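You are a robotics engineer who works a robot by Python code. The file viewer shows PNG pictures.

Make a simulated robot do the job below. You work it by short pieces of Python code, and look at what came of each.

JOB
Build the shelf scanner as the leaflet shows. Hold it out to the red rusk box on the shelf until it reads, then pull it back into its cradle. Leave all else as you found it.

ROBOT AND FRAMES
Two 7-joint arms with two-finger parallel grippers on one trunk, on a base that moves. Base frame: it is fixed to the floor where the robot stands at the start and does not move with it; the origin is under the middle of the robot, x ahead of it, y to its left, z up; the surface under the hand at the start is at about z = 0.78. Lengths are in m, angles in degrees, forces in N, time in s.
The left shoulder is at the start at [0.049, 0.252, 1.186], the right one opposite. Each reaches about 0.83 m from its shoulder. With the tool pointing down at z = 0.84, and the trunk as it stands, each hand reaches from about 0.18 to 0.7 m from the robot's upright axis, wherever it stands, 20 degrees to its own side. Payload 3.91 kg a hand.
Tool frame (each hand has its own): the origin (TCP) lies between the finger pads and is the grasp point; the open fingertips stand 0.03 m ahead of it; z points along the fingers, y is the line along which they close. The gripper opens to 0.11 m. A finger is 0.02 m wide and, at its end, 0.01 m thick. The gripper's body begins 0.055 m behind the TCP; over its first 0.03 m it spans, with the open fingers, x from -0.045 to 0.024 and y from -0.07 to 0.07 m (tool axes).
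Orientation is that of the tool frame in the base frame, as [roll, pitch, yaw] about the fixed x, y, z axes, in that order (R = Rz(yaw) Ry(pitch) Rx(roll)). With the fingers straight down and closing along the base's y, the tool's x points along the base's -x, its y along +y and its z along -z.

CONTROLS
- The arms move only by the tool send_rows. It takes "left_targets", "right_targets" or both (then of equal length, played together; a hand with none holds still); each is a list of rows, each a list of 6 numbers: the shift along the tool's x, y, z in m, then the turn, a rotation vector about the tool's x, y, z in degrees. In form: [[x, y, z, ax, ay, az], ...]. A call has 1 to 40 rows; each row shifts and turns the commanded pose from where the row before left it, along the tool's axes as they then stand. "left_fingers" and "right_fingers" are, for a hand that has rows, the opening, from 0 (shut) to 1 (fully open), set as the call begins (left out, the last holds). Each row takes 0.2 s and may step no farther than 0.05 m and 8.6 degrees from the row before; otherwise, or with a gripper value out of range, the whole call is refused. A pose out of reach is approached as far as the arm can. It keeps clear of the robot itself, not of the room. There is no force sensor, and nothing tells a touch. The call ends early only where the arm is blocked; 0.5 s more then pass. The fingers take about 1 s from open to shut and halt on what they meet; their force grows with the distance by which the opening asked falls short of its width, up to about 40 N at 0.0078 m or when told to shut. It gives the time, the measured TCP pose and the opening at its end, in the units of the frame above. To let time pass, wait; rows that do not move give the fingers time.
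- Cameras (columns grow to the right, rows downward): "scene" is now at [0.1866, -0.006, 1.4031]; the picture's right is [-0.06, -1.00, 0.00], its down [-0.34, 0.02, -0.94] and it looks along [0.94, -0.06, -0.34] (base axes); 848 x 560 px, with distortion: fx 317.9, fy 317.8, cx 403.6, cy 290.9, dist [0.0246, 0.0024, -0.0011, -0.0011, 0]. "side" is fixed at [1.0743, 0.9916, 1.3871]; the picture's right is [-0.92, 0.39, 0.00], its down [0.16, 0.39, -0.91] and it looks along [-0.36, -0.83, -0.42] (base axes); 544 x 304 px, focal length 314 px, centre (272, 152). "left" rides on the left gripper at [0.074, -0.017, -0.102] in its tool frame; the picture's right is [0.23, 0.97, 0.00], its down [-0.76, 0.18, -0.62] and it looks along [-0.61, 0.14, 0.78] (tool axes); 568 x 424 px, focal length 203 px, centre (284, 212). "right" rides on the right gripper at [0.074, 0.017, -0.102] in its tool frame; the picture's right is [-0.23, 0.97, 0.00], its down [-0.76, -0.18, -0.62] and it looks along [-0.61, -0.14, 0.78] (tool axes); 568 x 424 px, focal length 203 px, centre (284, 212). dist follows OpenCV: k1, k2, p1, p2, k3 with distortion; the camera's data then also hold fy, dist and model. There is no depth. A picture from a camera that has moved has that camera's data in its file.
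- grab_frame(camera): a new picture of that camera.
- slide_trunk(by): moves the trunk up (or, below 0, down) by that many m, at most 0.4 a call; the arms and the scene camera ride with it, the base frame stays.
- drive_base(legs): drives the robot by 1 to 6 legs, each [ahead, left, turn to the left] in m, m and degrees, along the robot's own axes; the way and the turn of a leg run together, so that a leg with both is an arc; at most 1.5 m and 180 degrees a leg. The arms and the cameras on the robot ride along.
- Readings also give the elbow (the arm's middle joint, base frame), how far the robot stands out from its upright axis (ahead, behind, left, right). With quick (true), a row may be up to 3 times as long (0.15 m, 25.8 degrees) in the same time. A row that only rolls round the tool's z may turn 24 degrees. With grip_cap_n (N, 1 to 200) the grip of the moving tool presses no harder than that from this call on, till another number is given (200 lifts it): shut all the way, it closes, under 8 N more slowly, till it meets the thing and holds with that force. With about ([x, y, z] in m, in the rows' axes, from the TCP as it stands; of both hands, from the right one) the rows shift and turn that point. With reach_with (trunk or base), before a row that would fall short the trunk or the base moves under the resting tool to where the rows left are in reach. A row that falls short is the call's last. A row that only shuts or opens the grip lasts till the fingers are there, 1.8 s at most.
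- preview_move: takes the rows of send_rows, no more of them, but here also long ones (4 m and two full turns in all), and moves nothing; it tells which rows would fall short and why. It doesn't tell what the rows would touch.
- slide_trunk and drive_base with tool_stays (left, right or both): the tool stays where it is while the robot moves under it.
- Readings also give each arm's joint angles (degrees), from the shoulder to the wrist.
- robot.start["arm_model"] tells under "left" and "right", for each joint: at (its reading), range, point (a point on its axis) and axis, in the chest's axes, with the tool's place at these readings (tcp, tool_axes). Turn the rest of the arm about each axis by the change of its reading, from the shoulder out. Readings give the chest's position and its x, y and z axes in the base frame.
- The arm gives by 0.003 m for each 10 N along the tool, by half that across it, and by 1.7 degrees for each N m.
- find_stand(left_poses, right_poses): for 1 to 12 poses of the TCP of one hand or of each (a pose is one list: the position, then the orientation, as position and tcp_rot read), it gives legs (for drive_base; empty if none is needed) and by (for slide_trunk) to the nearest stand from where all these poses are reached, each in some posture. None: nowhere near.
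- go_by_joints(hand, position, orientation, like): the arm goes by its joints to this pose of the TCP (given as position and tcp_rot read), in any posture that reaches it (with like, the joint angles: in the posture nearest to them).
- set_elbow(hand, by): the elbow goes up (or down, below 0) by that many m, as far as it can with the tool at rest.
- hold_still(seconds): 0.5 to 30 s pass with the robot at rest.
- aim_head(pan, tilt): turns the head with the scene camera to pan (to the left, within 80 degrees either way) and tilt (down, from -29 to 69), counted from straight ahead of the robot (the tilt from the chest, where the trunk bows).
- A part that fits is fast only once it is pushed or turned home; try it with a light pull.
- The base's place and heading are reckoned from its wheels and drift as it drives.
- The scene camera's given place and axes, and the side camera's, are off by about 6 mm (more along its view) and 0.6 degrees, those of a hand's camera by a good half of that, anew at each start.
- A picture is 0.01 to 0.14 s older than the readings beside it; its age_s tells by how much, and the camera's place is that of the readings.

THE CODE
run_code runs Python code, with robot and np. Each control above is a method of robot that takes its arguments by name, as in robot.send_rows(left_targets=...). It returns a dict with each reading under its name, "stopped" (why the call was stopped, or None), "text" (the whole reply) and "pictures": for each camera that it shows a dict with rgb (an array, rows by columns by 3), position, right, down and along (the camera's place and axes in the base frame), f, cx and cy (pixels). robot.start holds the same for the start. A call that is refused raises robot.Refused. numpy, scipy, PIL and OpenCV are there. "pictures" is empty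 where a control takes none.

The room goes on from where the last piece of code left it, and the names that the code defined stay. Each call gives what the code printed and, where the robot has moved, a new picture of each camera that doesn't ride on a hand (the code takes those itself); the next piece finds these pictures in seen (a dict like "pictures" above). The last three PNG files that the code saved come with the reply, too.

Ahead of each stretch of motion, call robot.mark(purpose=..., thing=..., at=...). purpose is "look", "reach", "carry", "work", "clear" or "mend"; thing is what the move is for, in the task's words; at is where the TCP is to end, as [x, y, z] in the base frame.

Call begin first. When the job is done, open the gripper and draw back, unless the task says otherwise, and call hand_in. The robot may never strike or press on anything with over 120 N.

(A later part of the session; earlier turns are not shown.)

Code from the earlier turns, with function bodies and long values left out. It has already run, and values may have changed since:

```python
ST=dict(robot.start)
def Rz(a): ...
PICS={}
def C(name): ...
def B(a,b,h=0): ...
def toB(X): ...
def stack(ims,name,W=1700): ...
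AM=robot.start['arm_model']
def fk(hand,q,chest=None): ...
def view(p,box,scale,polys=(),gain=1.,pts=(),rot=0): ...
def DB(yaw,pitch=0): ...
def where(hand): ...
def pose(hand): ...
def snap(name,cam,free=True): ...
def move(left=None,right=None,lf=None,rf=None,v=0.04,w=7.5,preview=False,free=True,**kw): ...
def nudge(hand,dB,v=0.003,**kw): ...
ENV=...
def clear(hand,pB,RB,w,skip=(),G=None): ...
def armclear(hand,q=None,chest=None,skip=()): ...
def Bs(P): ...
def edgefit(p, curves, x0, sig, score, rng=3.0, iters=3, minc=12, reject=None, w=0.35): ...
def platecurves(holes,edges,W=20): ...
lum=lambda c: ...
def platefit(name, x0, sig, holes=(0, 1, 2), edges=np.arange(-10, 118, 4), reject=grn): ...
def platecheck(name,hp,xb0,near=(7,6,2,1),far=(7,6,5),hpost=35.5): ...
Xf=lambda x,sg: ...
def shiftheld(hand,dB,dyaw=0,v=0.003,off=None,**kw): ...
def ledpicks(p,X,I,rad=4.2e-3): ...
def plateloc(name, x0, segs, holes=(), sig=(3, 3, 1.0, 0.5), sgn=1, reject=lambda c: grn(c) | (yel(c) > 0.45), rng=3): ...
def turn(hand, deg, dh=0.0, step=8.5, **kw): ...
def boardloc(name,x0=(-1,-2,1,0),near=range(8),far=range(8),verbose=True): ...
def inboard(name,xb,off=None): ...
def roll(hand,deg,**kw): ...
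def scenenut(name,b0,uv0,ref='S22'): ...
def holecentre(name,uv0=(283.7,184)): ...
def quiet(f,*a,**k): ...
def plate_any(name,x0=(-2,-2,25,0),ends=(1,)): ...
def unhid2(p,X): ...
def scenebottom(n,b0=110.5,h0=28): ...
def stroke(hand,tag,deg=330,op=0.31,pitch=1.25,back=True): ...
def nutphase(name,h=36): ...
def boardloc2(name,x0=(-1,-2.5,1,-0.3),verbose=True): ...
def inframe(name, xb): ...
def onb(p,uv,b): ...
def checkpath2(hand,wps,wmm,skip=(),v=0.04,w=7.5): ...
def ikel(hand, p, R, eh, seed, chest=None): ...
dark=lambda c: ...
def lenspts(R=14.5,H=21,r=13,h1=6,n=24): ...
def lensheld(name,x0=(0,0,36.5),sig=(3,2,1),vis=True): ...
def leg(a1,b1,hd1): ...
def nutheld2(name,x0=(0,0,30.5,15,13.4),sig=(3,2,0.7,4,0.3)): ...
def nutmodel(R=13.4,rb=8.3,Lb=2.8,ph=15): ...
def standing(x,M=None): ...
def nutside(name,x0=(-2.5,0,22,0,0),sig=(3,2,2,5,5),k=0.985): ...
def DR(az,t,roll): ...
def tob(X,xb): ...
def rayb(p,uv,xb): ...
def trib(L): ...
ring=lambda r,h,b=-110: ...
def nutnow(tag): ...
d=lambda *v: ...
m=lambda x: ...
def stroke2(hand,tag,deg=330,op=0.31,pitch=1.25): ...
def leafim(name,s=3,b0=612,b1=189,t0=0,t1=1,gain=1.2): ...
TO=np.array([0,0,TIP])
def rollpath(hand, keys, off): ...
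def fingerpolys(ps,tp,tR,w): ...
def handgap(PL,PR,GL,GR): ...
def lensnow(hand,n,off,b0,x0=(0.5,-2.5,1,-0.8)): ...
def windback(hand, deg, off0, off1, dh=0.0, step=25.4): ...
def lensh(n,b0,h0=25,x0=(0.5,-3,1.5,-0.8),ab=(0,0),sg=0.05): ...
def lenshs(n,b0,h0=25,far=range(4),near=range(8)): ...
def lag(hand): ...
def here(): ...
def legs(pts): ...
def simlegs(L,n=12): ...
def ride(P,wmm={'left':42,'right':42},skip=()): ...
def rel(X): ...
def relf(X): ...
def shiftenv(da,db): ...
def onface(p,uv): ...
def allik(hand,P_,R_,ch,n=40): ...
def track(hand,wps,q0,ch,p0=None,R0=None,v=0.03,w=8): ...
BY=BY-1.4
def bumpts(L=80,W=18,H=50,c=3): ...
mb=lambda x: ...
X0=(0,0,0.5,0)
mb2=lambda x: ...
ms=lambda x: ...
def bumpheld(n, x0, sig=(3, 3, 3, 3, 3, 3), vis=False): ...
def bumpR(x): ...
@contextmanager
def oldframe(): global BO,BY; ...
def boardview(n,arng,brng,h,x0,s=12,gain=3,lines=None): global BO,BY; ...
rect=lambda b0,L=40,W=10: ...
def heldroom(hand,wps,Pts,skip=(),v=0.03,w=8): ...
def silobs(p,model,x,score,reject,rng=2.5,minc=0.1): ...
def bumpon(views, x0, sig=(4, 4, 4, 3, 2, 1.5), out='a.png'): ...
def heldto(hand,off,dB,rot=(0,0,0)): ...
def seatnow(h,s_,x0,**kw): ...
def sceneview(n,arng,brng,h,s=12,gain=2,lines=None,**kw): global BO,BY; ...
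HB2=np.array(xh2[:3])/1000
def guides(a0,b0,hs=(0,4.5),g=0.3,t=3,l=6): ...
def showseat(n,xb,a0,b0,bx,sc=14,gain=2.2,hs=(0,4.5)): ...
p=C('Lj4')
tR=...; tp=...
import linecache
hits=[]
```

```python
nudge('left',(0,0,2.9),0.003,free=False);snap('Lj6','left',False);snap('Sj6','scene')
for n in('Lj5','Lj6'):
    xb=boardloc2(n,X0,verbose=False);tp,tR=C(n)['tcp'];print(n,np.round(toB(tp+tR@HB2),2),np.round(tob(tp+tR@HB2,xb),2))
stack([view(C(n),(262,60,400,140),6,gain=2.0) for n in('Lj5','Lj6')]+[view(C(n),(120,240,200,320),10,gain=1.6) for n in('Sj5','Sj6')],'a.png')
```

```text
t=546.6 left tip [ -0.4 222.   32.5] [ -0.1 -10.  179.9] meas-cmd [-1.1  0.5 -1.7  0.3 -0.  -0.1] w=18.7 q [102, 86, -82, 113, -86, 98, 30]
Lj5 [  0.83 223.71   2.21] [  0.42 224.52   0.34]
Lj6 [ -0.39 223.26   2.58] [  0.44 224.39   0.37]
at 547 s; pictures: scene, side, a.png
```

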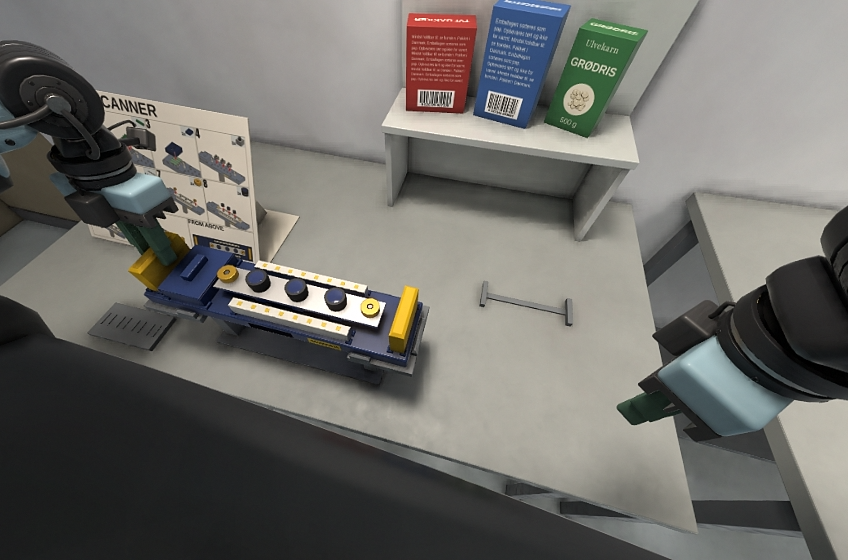

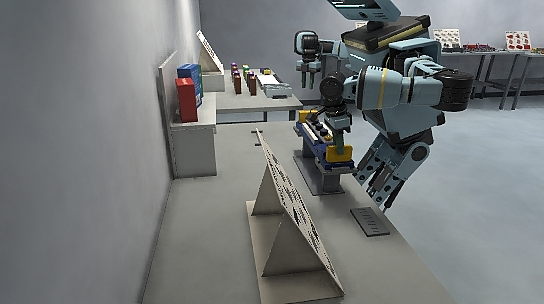

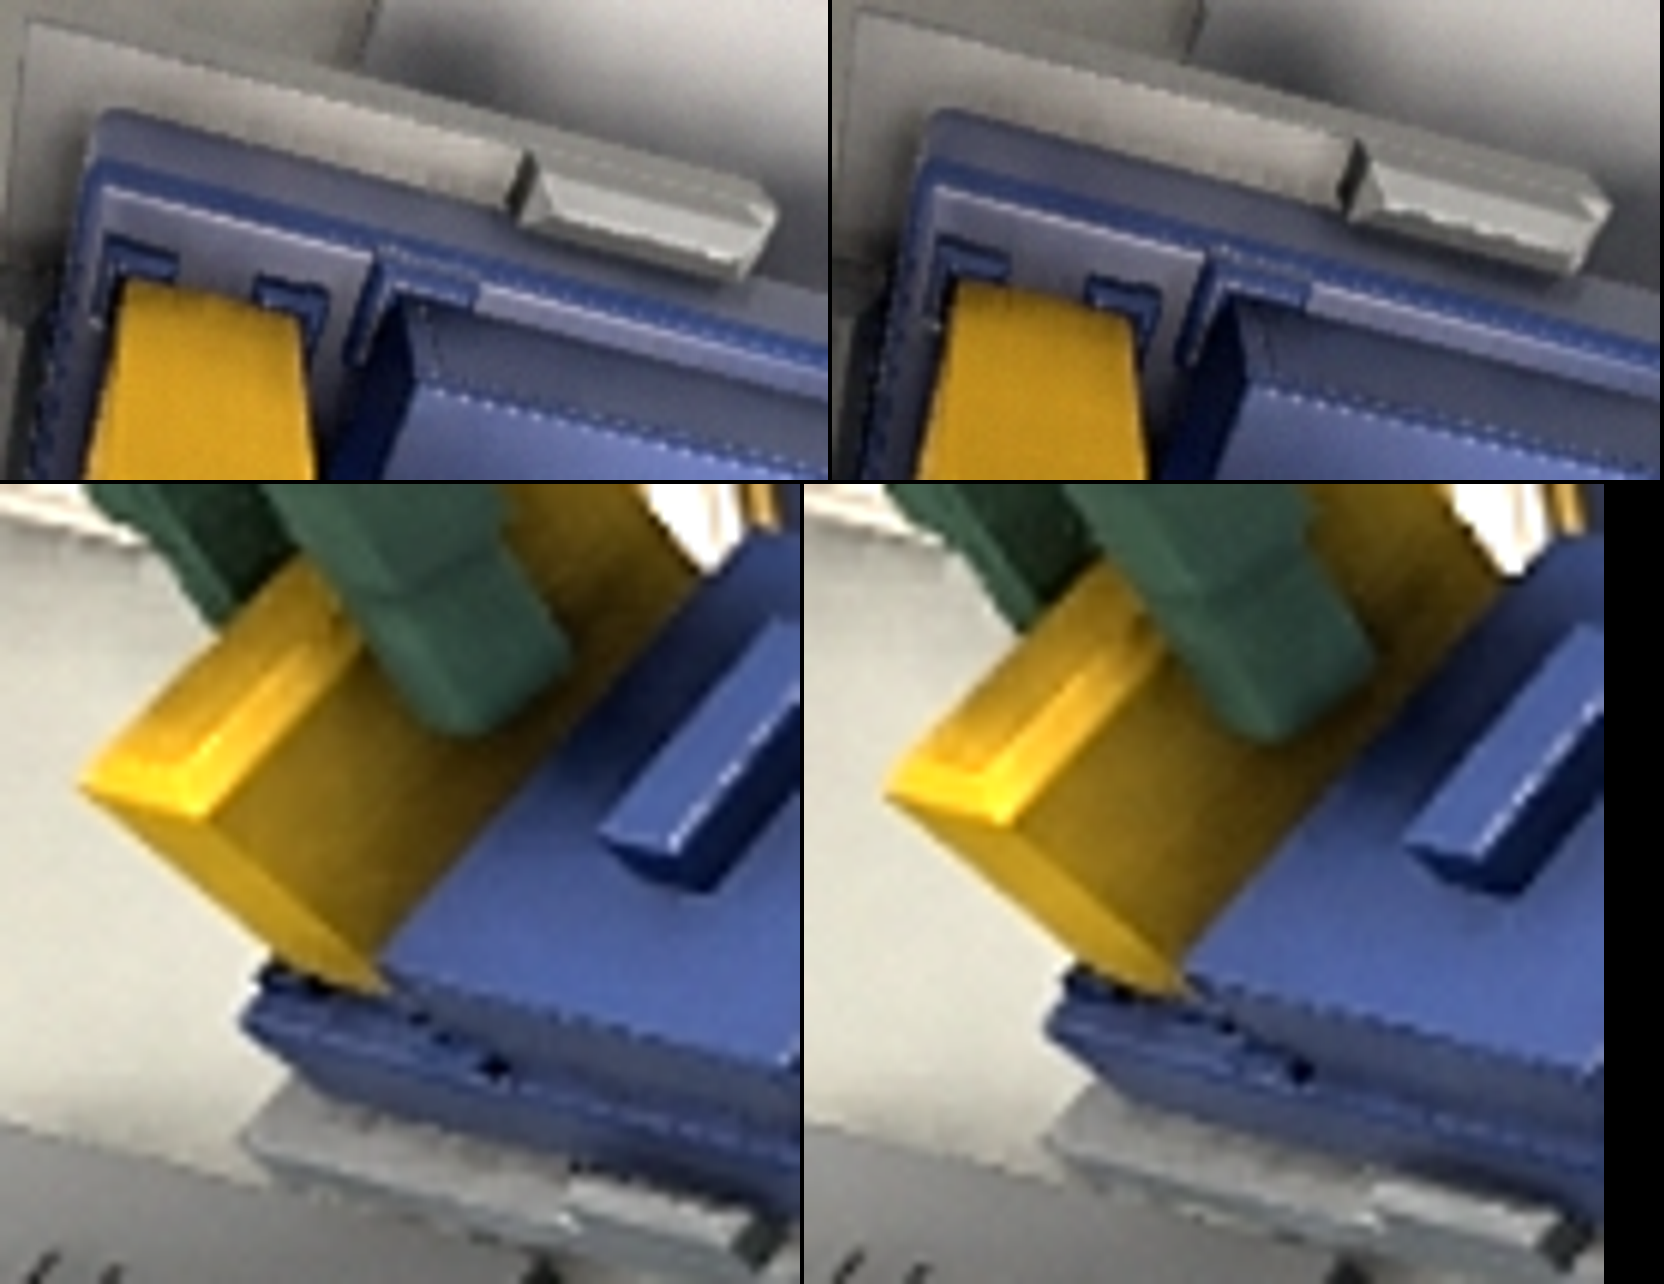

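```python
import inspect
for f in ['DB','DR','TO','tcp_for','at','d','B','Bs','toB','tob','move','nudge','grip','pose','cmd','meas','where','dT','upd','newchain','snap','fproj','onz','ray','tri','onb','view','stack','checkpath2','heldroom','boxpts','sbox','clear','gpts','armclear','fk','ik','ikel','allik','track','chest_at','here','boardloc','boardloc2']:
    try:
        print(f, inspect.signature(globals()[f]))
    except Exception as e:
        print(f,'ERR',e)
print(where('left')); print(where('right'))
print([ (e[0] if isinstance(e,(tuple,list)) else e) for e in ENV] if not isinstance(ENV,dict) else ENV)
```

```text
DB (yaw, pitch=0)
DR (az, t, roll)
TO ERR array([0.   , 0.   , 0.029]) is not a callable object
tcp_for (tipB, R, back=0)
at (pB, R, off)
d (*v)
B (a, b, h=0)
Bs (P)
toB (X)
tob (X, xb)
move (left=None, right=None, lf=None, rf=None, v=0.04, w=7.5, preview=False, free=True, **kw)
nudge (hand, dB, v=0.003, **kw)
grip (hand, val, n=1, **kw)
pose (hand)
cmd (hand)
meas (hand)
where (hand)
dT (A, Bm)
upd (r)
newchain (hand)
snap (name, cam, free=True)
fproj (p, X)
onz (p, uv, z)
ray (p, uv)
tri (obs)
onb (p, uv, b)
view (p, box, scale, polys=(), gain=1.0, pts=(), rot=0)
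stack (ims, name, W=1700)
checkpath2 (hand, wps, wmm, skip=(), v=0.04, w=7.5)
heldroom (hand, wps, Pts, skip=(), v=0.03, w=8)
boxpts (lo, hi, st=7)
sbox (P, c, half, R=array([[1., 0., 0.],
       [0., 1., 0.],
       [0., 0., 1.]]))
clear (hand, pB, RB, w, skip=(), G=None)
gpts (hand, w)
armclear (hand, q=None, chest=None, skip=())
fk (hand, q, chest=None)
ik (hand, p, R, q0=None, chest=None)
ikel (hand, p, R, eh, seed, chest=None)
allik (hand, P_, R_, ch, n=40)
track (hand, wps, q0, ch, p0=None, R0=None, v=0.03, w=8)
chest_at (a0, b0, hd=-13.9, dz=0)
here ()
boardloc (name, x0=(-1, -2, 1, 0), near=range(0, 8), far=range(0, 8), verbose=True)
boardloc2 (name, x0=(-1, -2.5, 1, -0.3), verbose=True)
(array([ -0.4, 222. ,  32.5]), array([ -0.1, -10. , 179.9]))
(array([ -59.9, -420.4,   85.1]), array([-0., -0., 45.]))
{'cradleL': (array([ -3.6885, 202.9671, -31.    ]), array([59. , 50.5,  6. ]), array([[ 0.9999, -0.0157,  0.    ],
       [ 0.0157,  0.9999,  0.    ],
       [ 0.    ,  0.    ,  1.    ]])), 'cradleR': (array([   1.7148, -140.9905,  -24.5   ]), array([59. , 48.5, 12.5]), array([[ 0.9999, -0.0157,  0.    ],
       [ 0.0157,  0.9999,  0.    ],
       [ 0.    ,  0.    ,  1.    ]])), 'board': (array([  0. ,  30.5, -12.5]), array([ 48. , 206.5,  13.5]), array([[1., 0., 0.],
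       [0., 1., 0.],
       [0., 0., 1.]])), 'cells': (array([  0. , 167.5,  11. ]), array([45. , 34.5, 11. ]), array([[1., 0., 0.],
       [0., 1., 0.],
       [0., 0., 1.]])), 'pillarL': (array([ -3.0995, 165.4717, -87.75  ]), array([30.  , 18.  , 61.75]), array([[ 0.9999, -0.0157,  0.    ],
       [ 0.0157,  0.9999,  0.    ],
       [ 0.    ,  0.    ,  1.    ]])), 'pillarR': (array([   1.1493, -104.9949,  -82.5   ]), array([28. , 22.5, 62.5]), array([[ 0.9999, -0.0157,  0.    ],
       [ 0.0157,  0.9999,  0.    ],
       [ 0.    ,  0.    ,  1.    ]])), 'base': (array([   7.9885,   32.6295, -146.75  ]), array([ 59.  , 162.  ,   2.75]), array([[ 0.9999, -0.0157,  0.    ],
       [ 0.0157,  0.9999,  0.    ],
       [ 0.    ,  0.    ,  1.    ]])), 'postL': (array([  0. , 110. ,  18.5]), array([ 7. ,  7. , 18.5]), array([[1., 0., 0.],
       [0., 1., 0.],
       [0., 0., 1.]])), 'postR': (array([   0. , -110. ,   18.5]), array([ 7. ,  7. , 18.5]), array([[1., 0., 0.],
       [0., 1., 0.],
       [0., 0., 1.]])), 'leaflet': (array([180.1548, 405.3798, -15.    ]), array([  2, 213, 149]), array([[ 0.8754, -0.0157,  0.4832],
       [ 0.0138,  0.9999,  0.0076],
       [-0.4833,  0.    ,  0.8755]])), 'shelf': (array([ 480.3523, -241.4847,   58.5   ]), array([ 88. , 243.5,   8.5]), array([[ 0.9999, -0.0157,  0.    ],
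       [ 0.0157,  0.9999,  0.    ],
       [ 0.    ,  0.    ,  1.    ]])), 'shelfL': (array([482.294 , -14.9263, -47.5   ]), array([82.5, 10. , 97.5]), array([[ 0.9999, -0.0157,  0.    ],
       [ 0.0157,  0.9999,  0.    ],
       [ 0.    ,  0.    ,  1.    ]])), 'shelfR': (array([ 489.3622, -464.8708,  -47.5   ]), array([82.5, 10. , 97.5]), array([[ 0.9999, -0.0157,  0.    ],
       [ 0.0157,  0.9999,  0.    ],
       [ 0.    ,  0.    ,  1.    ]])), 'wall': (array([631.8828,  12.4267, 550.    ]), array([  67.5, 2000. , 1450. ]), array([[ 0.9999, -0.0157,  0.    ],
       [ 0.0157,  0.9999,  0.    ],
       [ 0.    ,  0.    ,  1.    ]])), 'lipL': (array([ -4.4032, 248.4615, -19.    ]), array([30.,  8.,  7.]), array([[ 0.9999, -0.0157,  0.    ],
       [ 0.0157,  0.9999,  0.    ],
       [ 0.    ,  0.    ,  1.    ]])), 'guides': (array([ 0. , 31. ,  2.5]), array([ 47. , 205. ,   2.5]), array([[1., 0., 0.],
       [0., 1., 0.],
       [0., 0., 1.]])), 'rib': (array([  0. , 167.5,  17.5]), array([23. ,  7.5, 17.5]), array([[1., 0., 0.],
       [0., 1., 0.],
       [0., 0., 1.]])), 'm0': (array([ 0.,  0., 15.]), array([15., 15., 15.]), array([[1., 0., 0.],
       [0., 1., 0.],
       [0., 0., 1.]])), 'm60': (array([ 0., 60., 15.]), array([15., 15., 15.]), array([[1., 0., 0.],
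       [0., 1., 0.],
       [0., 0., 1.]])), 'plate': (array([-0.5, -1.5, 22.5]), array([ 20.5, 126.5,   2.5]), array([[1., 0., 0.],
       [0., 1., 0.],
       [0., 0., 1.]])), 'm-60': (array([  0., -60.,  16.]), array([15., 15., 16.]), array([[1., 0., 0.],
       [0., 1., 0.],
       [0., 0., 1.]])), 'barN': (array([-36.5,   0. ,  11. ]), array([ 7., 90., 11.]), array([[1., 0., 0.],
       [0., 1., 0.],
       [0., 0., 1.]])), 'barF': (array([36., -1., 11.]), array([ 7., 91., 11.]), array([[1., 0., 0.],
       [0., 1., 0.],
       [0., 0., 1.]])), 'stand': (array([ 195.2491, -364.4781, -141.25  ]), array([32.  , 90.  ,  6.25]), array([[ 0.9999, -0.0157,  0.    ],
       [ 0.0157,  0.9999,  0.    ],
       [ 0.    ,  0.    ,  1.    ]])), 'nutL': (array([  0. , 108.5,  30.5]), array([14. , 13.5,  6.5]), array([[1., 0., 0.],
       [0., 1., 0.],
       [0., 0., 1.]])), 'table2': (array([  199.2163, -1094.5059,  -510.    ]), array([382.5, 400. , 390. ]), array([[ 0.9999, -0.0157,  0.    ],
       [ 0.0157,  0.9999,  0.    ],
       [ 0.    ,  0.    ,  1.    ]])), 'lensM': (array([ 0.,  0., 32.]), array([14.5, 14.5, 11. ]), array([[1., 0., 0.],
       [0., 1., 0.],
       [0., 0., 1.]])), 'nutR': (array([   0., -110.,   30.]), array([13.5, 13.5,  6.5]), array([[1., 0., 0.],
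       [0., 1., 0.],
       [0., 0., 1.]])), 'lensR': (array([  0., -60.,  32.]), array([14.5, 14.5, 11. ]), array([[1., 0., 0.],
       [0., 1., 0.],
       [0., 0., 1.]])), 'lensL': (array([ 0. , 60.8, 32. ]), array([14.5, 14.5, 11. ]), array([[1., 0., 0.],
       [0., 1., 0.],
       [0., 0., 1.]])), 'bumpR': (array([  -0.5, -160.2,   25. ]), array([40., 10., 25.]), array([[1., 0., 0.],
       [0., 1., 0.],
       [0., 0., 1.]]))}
at 547 s; pictures: none, as the robot has not moved
```

```python
import dis
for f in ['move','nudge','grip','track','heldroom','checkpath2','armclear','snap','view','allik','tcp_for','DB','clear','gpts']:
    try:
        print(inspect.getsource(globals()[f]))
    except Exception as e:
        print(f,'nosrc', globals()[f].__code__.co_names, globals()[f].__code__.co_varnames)
p=snap('F0','scene'); 
print(type(p), C.keys().__len__())
```

```text
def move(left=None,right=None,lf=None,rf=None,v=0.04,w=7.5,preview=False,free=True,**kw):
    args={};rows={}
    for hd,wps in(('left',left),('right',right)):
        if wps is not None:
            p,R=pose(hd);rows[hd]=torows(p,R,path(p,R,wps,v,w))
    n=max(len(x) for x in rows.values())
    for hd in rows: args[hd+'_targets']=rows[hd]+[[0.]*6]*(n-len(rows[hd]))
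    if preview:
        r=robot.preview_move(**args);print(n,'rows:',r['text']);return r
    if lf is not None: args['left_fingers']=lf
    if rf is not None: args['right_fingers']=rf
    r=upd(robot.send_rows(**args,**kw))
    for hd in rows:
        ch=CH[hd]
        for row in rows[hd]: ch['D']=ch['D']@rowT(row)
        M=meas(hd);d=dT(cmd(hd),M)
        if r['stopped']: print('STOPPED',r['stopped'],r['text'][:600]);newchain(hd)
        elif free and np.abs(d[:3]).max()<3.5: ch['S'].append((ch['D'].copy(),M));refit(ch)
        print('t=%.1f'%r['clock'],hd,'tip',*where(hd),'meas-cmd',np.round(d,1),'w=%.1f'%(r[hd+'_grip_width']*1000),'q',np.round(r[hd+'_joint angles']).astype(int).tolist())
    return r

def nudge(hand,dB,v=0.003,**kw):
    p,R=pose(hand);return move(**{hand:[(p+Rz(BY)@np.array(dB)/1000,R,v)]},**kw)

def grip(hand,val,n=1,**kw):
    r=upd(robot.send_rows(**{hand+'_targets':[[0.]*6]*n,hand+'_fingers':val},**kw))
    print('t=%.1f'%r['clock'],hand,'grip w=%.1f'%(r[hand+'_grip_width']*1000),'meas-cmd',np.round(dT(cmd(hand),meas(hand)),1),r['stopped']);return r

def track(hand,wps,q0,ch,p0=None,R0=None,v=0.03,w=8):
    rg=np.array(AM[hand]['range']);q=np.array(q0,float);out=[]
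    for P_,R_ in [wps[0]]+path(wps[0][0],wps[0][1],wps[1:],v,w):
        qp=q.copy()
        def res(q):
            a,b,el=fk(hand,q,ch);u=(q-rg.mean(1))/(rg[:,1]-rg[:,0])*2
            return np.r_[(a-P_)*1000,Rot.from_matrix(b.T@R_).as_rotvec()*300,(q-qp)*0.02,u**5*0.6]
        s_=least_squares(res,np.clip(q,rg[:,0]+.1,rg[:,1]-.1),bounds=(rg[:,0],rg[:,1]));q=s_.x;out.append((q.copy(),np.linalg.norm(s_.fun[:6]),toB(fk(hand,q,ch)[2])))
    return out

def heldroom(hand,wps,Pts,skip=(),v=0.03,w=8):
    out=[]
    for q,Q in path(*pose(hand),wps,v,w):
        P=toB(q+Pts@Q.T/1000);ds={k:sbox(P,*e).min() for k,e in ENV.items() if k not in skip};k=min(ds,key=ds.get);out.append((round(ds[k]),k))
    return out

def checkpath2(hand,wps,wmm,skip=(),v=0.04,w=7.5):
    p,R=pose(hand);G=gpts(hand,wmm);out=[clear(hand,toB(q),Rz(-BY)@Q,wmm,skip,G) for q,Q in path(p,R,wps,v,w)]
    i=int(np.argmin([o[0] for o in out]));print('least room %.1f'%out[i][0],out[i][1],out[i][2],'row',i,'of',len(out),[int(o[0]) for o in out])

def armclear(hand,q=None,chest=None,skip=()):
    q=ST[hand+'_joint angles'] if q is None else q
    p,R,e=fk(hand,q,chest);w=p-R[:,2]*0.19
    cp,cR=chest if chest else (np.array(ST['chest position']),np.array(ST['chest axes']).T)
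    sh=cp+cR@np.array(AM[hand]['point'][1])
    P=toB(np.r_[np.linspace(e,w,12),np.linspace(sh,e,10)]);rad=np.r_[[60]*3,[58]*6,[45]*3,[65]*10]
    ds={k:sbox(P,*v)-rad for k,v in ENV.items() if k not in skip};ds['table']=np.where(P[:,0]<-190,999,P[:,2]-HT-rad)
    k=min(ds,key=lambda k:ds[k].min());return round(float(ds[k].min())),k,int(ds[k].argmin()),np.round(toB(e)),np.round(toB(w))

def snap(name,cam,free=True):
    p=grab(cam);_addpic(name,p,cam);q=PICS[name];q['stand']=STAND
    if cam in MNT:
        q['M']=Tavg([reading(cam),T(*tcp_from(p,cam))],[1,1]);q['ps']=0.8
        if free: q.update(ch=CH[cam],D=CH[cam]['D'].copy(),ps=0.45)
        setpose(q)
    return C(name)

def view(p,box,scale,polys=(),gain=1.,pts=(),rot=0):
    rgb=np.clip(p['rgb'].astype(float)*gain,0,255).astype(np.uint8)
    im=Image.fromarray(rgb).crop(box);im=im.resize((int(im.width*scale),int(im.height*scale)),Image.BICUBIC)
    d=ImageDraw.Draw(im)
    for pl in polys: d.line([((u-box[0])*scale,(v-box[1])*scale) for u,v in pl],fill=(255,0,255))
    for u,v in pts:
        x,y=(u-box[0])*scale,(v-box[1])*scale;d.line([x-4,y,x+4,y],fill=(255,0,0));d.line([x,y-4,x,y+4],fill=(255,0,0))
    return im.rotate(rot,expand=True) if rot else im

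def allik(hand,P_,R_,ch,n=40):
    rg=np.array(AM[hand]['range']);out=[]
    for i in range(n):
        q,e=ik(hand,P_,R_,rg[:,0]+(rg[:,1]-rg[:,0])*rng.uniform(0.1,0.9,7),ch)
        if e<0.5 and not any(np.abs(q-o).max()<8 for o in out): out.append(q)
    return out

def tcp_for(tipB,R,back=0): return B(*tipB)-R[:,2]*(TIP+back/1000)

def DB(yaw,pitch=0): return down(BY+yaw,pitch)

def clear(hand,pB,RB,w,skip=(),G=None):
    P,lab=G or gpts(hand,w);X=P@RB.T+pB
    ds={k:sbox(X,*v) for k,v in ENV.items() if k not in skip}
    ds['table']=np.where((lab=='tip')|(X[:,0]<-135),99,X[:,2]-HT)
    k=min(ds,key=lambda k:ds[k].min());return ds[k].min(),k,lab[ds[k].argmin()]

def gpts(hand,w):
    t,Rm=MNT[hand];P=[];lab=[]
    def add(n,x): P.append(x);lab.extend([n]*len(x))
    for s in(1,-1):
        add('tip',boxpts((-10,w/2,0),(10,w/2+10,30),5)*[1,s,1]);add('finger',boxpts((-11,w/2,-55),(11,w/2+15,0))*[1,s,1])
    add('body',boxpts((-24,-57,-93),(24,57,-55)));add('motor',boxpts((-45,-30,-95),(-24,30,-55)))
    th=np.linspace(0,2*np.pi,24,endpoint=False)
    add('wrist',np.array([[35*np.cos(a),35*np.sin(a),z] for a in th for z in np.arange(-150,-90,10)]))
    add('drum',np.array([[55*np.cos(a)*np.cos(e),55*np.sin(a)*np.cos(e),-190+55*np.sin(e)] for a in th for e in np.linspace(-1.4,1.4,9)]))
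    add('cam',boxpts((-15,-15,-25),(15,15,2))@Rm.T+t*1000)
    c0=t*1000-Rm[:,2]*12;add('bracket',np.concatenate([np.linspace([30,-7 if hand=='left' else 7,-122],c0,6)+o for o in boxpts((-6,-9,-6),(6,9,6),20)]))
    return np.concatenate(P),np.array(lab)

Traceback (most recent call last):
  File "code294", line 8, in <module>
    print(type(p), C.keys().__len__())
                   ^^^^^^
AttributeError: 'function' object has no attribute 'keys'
at 547 s; pictures: none, as the robot has not moved
```

```python
p=C('F0'); view(p,(0,0,848,560),2).save('s.png')
q=snap('F0s','side'); view(q,(0,0,544,304),3).save('side.png')
l=snap('F0l','left',False); view(l,(0,0,568,424),2).save('l.png')
print(p.keys())
print(ST.keys())
print(list(PICS.keys())[:40])
```

```text
dict_keys(['position', 'right', 'down', 'along', 'f', 'cx', 'cy', 'fy', 'dist', 'model', 'age_s', 'rgb', 'cam', 'name', 'stand', 'R'])
dict_keys(['stopped', 'text', 'clock', 'left_position', 'left_tcp_rot', 'left_grip_width', 'left_joint angles', 'left_elbow', 'right_position', 'right_tcp_rot', 'right_grip_width', 'right_joint angles', 'right_elbow', 'trunk travel left (down, up)', 'robot x, y, heading', 'stands out', 'chest position', 'chest axes', 'head pan, tilt', 'pictures', 'arm_model', "left joints allow a turn about the tool's z of", "right joints allow a turn about the tool's z of", 'cut short', 'stopped in leg 1'])
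['S0', 'S1', 'SD', 'L0', 'R0', 'L1', 'R1', 'SD1', 'S2', 'L2', 'R2', 'L3', 'L4', 'L5', 'L6', 'L7', 'L8', 'L9', 'L10', 'L11', 'S3', 'SD2', 'L12', 'Lc1', 'Lh1', 'Lp1', 'Lq1', 'L13', 'Lc2', 'Lh2', 'Lp2', 'Lq2', 'L14', 'Lc3', 'Lh3', 'SD3', 'S4', 'Lf1', 'SD4', 'Lf2']
at 547 s; pictures: s.png, side.png, l.png
```

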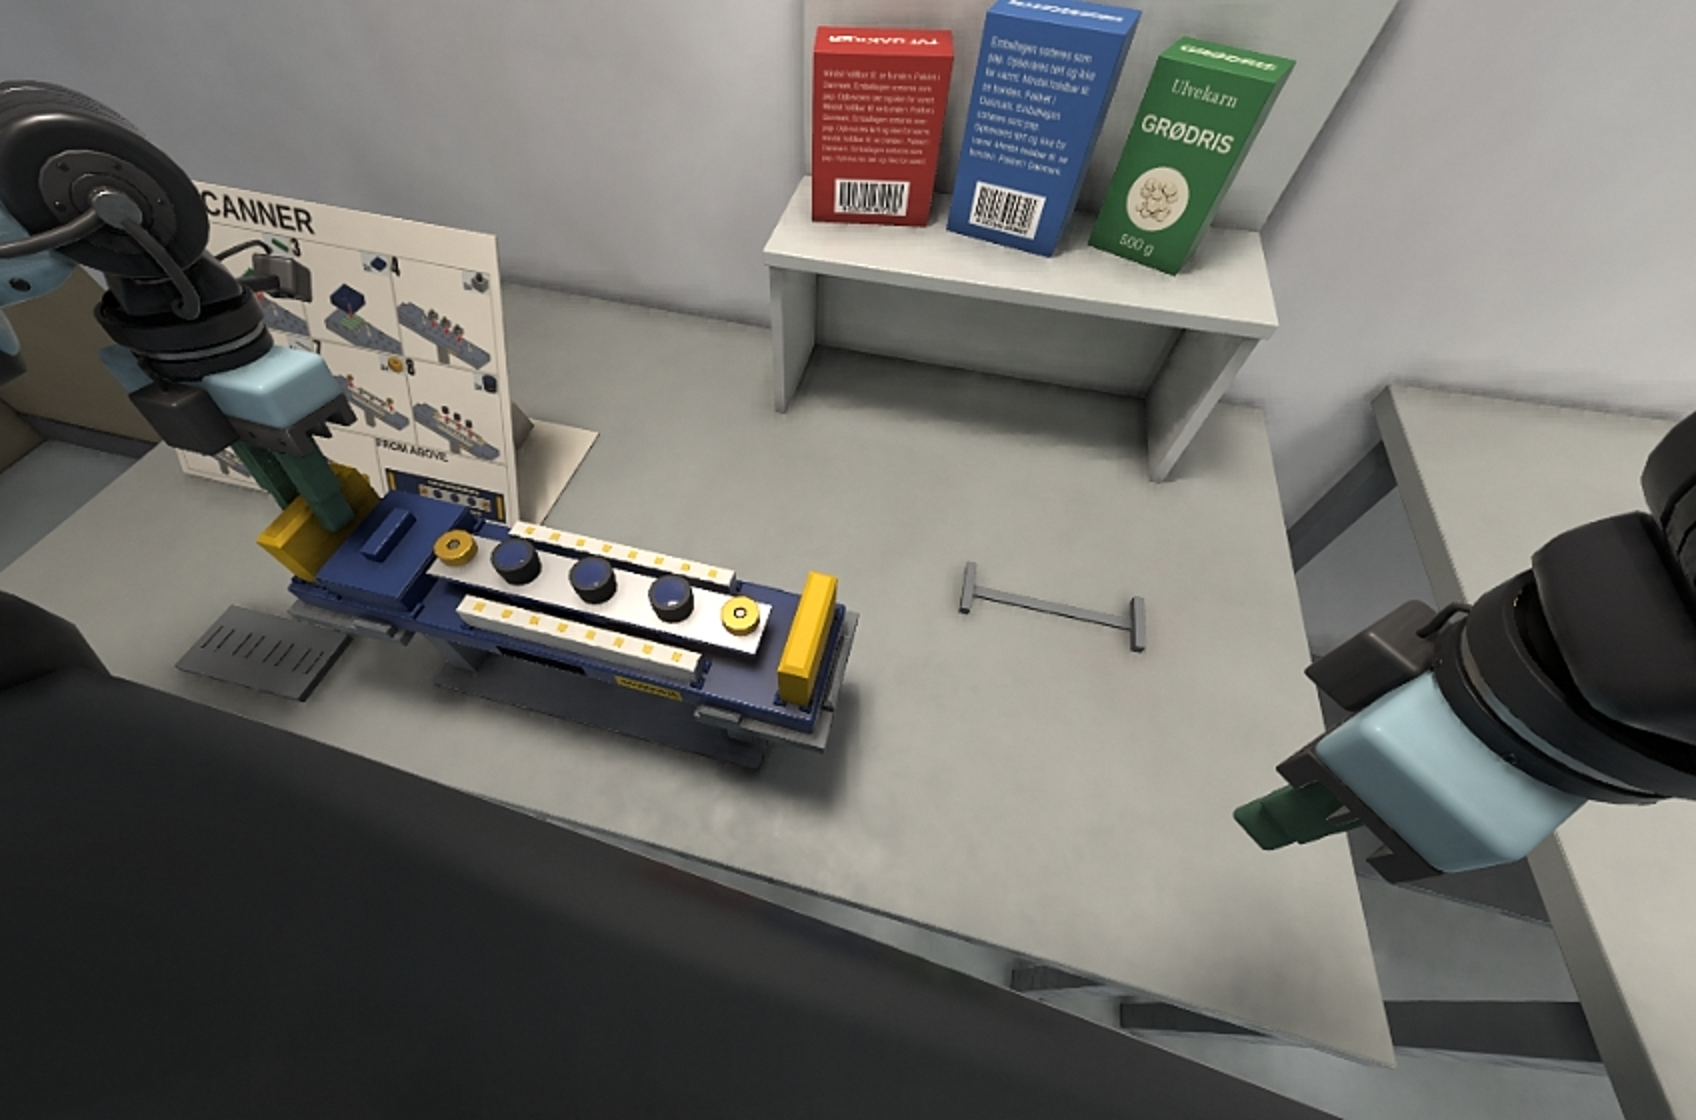

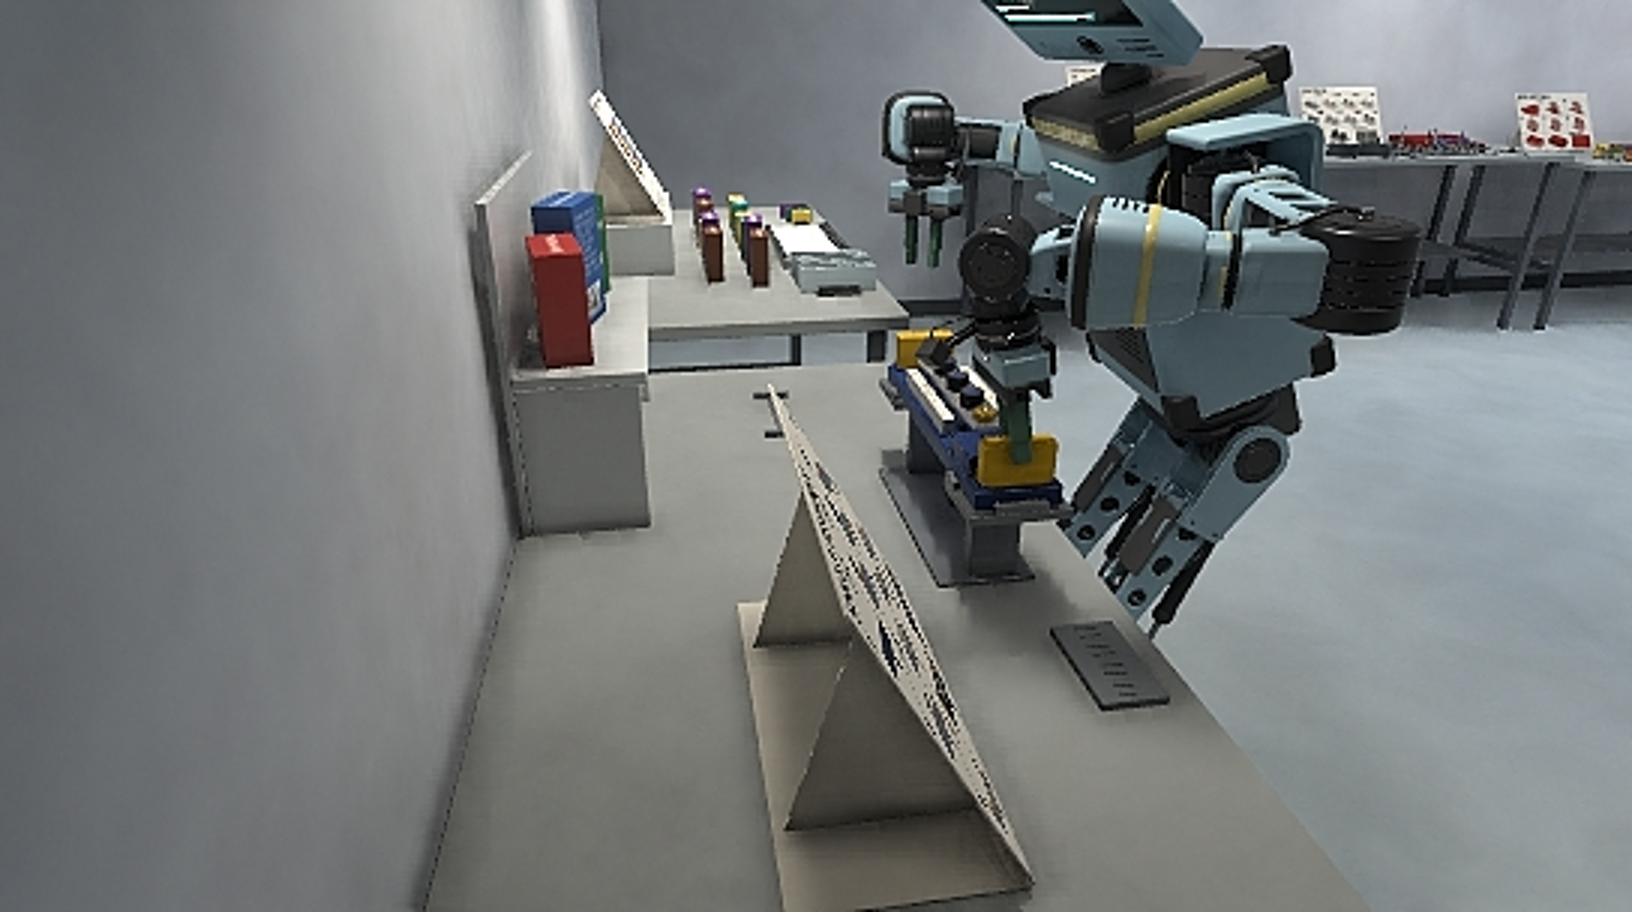

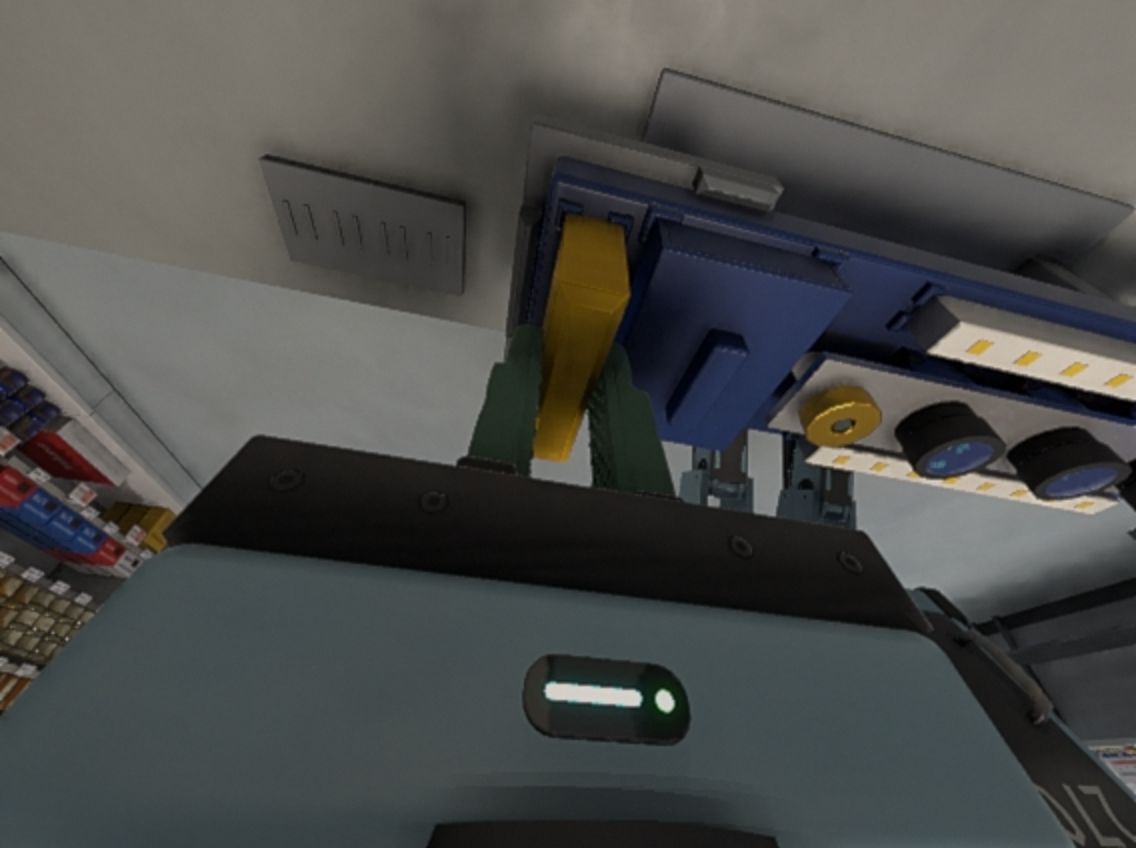

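```python
for k,v in PICS.items():
    if v['cam']=='scene': print(k,end=' ')
p=PICS['S1']; view(p,(0,0,848,560),2).save('s.png')
p=PICS['S0']; view(p,(0,0,848,560),2).save('s0.png')
```

```text
S0 S1 S2 S3 S4 S5 S6 S20 S21 S22 S23 S24 S25 S26 S27 S28 Lv1s Lv2s S29 S30 S31 S32 S33 S40 S41 Sn7 Sn10 Sn11 Sn12 Sn14 Sn18 Sk5 Se5 Se6 Se7 Se8 Se10 Se12 Se14 Se16 Sf0 Sf3 Sg0 Sg1 Sg2 Sg3 Sh0 Sh1 Si0 Si1 Si2 Si3 Si4 Sj0 Sj3 Sj5 Sj6 F0
at 547 s; pictures: s.png, s0.png
```

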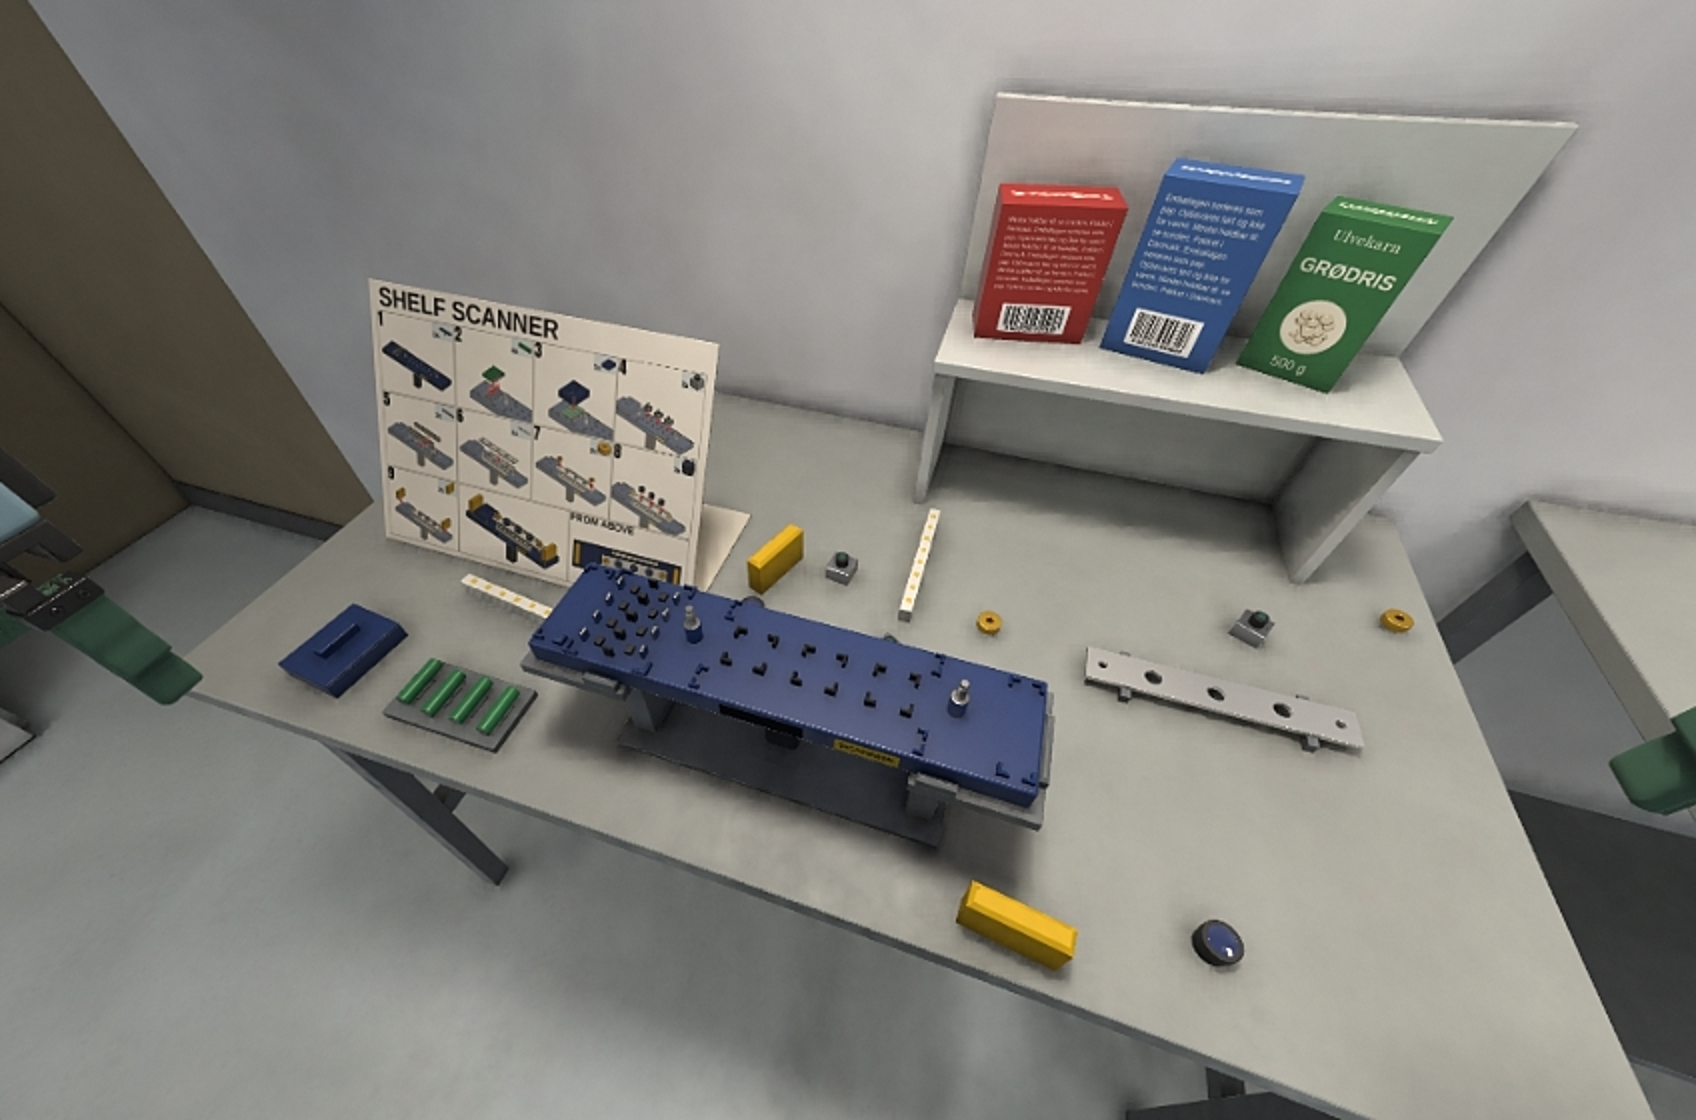

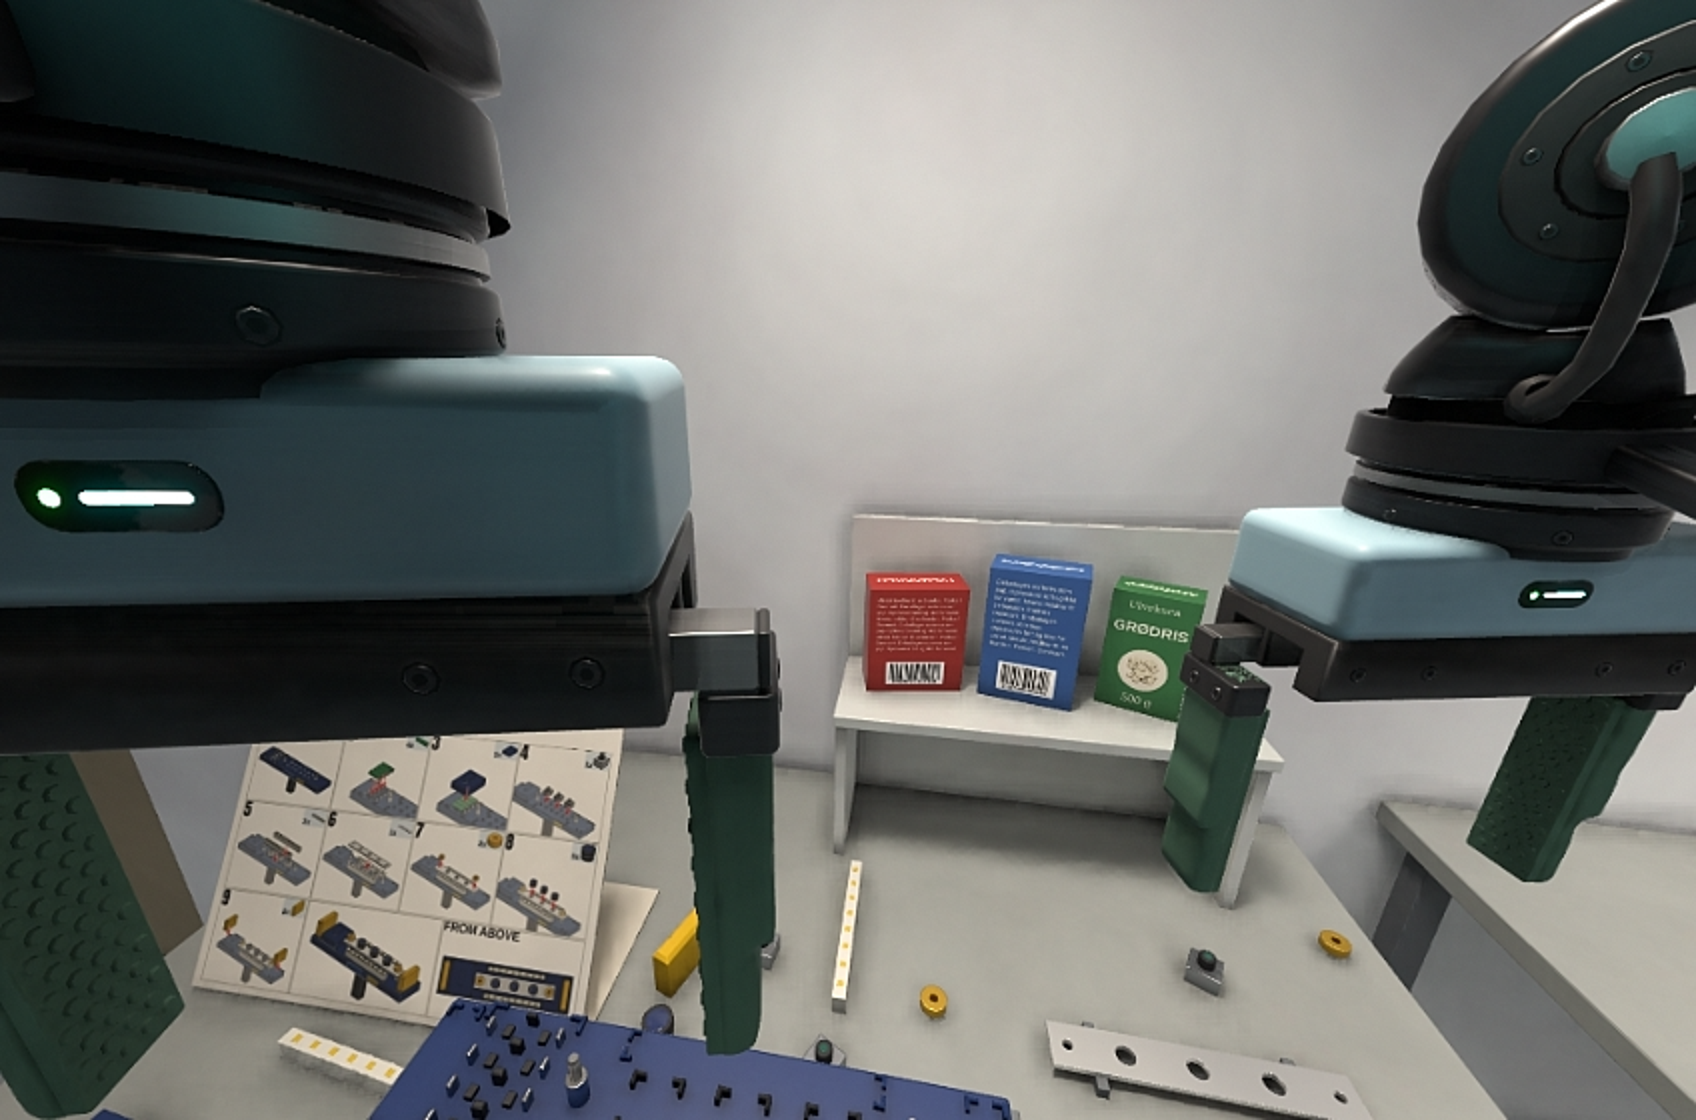

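```python
ENV['bumpL']=(np.array([0,222.5,25.]),np.array([40,10,25.]),np.eye(3))
print(np.array(AM['left']['range']))
ch=(np.array(ST['chest position']),np.array(ST['chest axes']).T)
print('chest',toB(ch[0]),ST['stands out'],ST['trunk travel left (down, up)'])
q0=np.array(ST['left_joint angles'])
p0,R0=pose('left')
print(toB(p0))
def show(hand,wps,q0,ch,wmm=60,skip=(),every=1,v=0.03,w=8):
    o=track(hand,wps,q0,ch,v=v,w=w)
    for i,(q,e,el) in enumerate(o):
        if i%every==0 or i==len(o)-1:
            P,R,_=fk(hand,q,ch)
            c=clear(hand,toB(P),Rz(-BY)@R,wmm,skip)
            print(i,np.round(toB(P)),np.round(q).astype(int).tolist(),'e%.1f'%e,'el',np.round(el),'clr',int(c[0]),c[1],c[2],armclear(hand,q,ch,skip)[:2])
    return o
W1=[(p0,R0),(p0-R0[:,2]*0.045,R0),(B(-70,215,120),DB(180,-10)),(B(-110,160,60),DB(180,-50)),(B(-110,80,-20),DB(180,-80)),(B(-90,30,-58),DB(180,-90))]
o=show('left',W1,q0,ch)
r=move(left=W1[1:],preview=True)
```

```text
[[ -66.  170.]
 [ -23.  147.]
 [-147.  147.]
 [   2.  144.]
 [-164.  164.]
 [-115.  115.]
 [-172.  172.]]
chest [-343.9878 -231.2646  263.2329] [0.478, 0.28, 0.647, 0.551] [-0.445, 0.07]
[  4.6153 221.9709  61.0534]
0 [  5. 222.  61.] [103, 86, -82, 113, -86, 98, 30] e0.0 el [-245.  346.  251.] clr 6 rib tip (142, 'bumpL')
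1 [  9. 222.  83.] [105, 85, -81, 112, -85, 102, 30] e0.0 el [-241.  346.  254.] clr 18 rib tip (159, 'bumpL')
2 [  6. 221. 102.] [107, 86, -80, 113, -84, 103, 30] e0.0 el [-245.  347.  257.] clr 28 bumpL tip (174, 'bumpL')
3 [-15. 220. 110.] [108, 92, -78, 120, -84, 100, 31] e0.0 el [-280.  352.  260.] clr 34 bumpL tip (185, 'bumpL')
4 [-43. 217. 115.] [109, 100, -78, 129, -85, 94, 32] e0.0 el [-327.  354.  263.] clr 38 bumpL tip (202, 'bumpL')
5 [-66. 213. 117.] [110, 108, -78, 137, -88, 88, 32] e0.0 el [-375.  348.  264.] clr 41 bumpL tip (216, 'bumpL')
6 [-78. 204. 108.] [111, 115, -81, 144, -93, 79, 32] e0.0 el [-413.  339.  262.] clr 37 bumpL tip (213, 'bumpL')
7 [-72. 209.  97.] [119, 119, -91, 144, -98, 73, 28] e25.2 el [-436.  331.  238.] clr 25 bumpL tip (201, 'bumpL')
8 [-70. 216.  82.] [128, 126, -102, 144, -102, 67, 21] e48.9 el [-464.  313.  201.] clr 16 bumpL tip (188, 'bumpL')
9 [-76. 221.  60.] [128, 134, -110, 144, -106, 54, 12] e66.9 el [-504.  286.  186.] clr 16 bumpL tip (176, 'bumpL')
10 [-88. 214.  31.] [90, 130, -108, 144, -159, 11, 60] e76.2 el [-484.  300.  320.] clr 15 guides tip (173, 'bumpL')
11 [-97. 187.  -2.] [118, 140, -136, 144, -164, 12, 42] e74.1 el [-543.  258.  206.] clr 6 cradleL tip (181, 'bumpL')
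12 [-93. 158. -12.] [128, 147, -147, 144, -164, 11, 31] e64.1 el [-557.  225.  154.] clr 0 cradleL tip (177, 'cradleL')
13 [-93. 150.  -2.] [127, 147, -147, 144, -164, 6, 30] e72.8 el [-559.  226.  159.] clr 1 cradleL tip (180, 'cradleL')
14 [-93. 143.   8.] [127, 147, -147, 144, -164, 2, 29] e96.7 el [-560.  226.  161.] clr 7 guides tip (181, 'cradleL')
15 [-105.  149.   18.] [122, 147, -147, 144, -117, -7, -20] e116.3 el [-567.  226.  182.] clr 21 cells tip (195, 'cradleL')
16 [-101.  144.   23.] [123, 147, -147, 144, -127, -7, -10] e139.2 el [-565.  226.  177.] clr 17 cells tip (192, 'cradleL')
17 [-97. 140.  28.] [124, 147, -147, 144, -137, -7, 0] e162.7 el [-564.  226.  172.] clr 14 cells tip (189, 'cradleL')
17 rows: left hand would fall short: row 7, 8, 9, 10, 11, 12, 13, 14, 15, 16, 17 (row 7: joint 4 at its end (1 is at the shoulder); short by 0.011 m and 5.0 degrees; another posture of the arm reaches the last pose; with reach_with the robot looks for a place from which the rows are in reach)
at 547 s; pictures: scene, side
```

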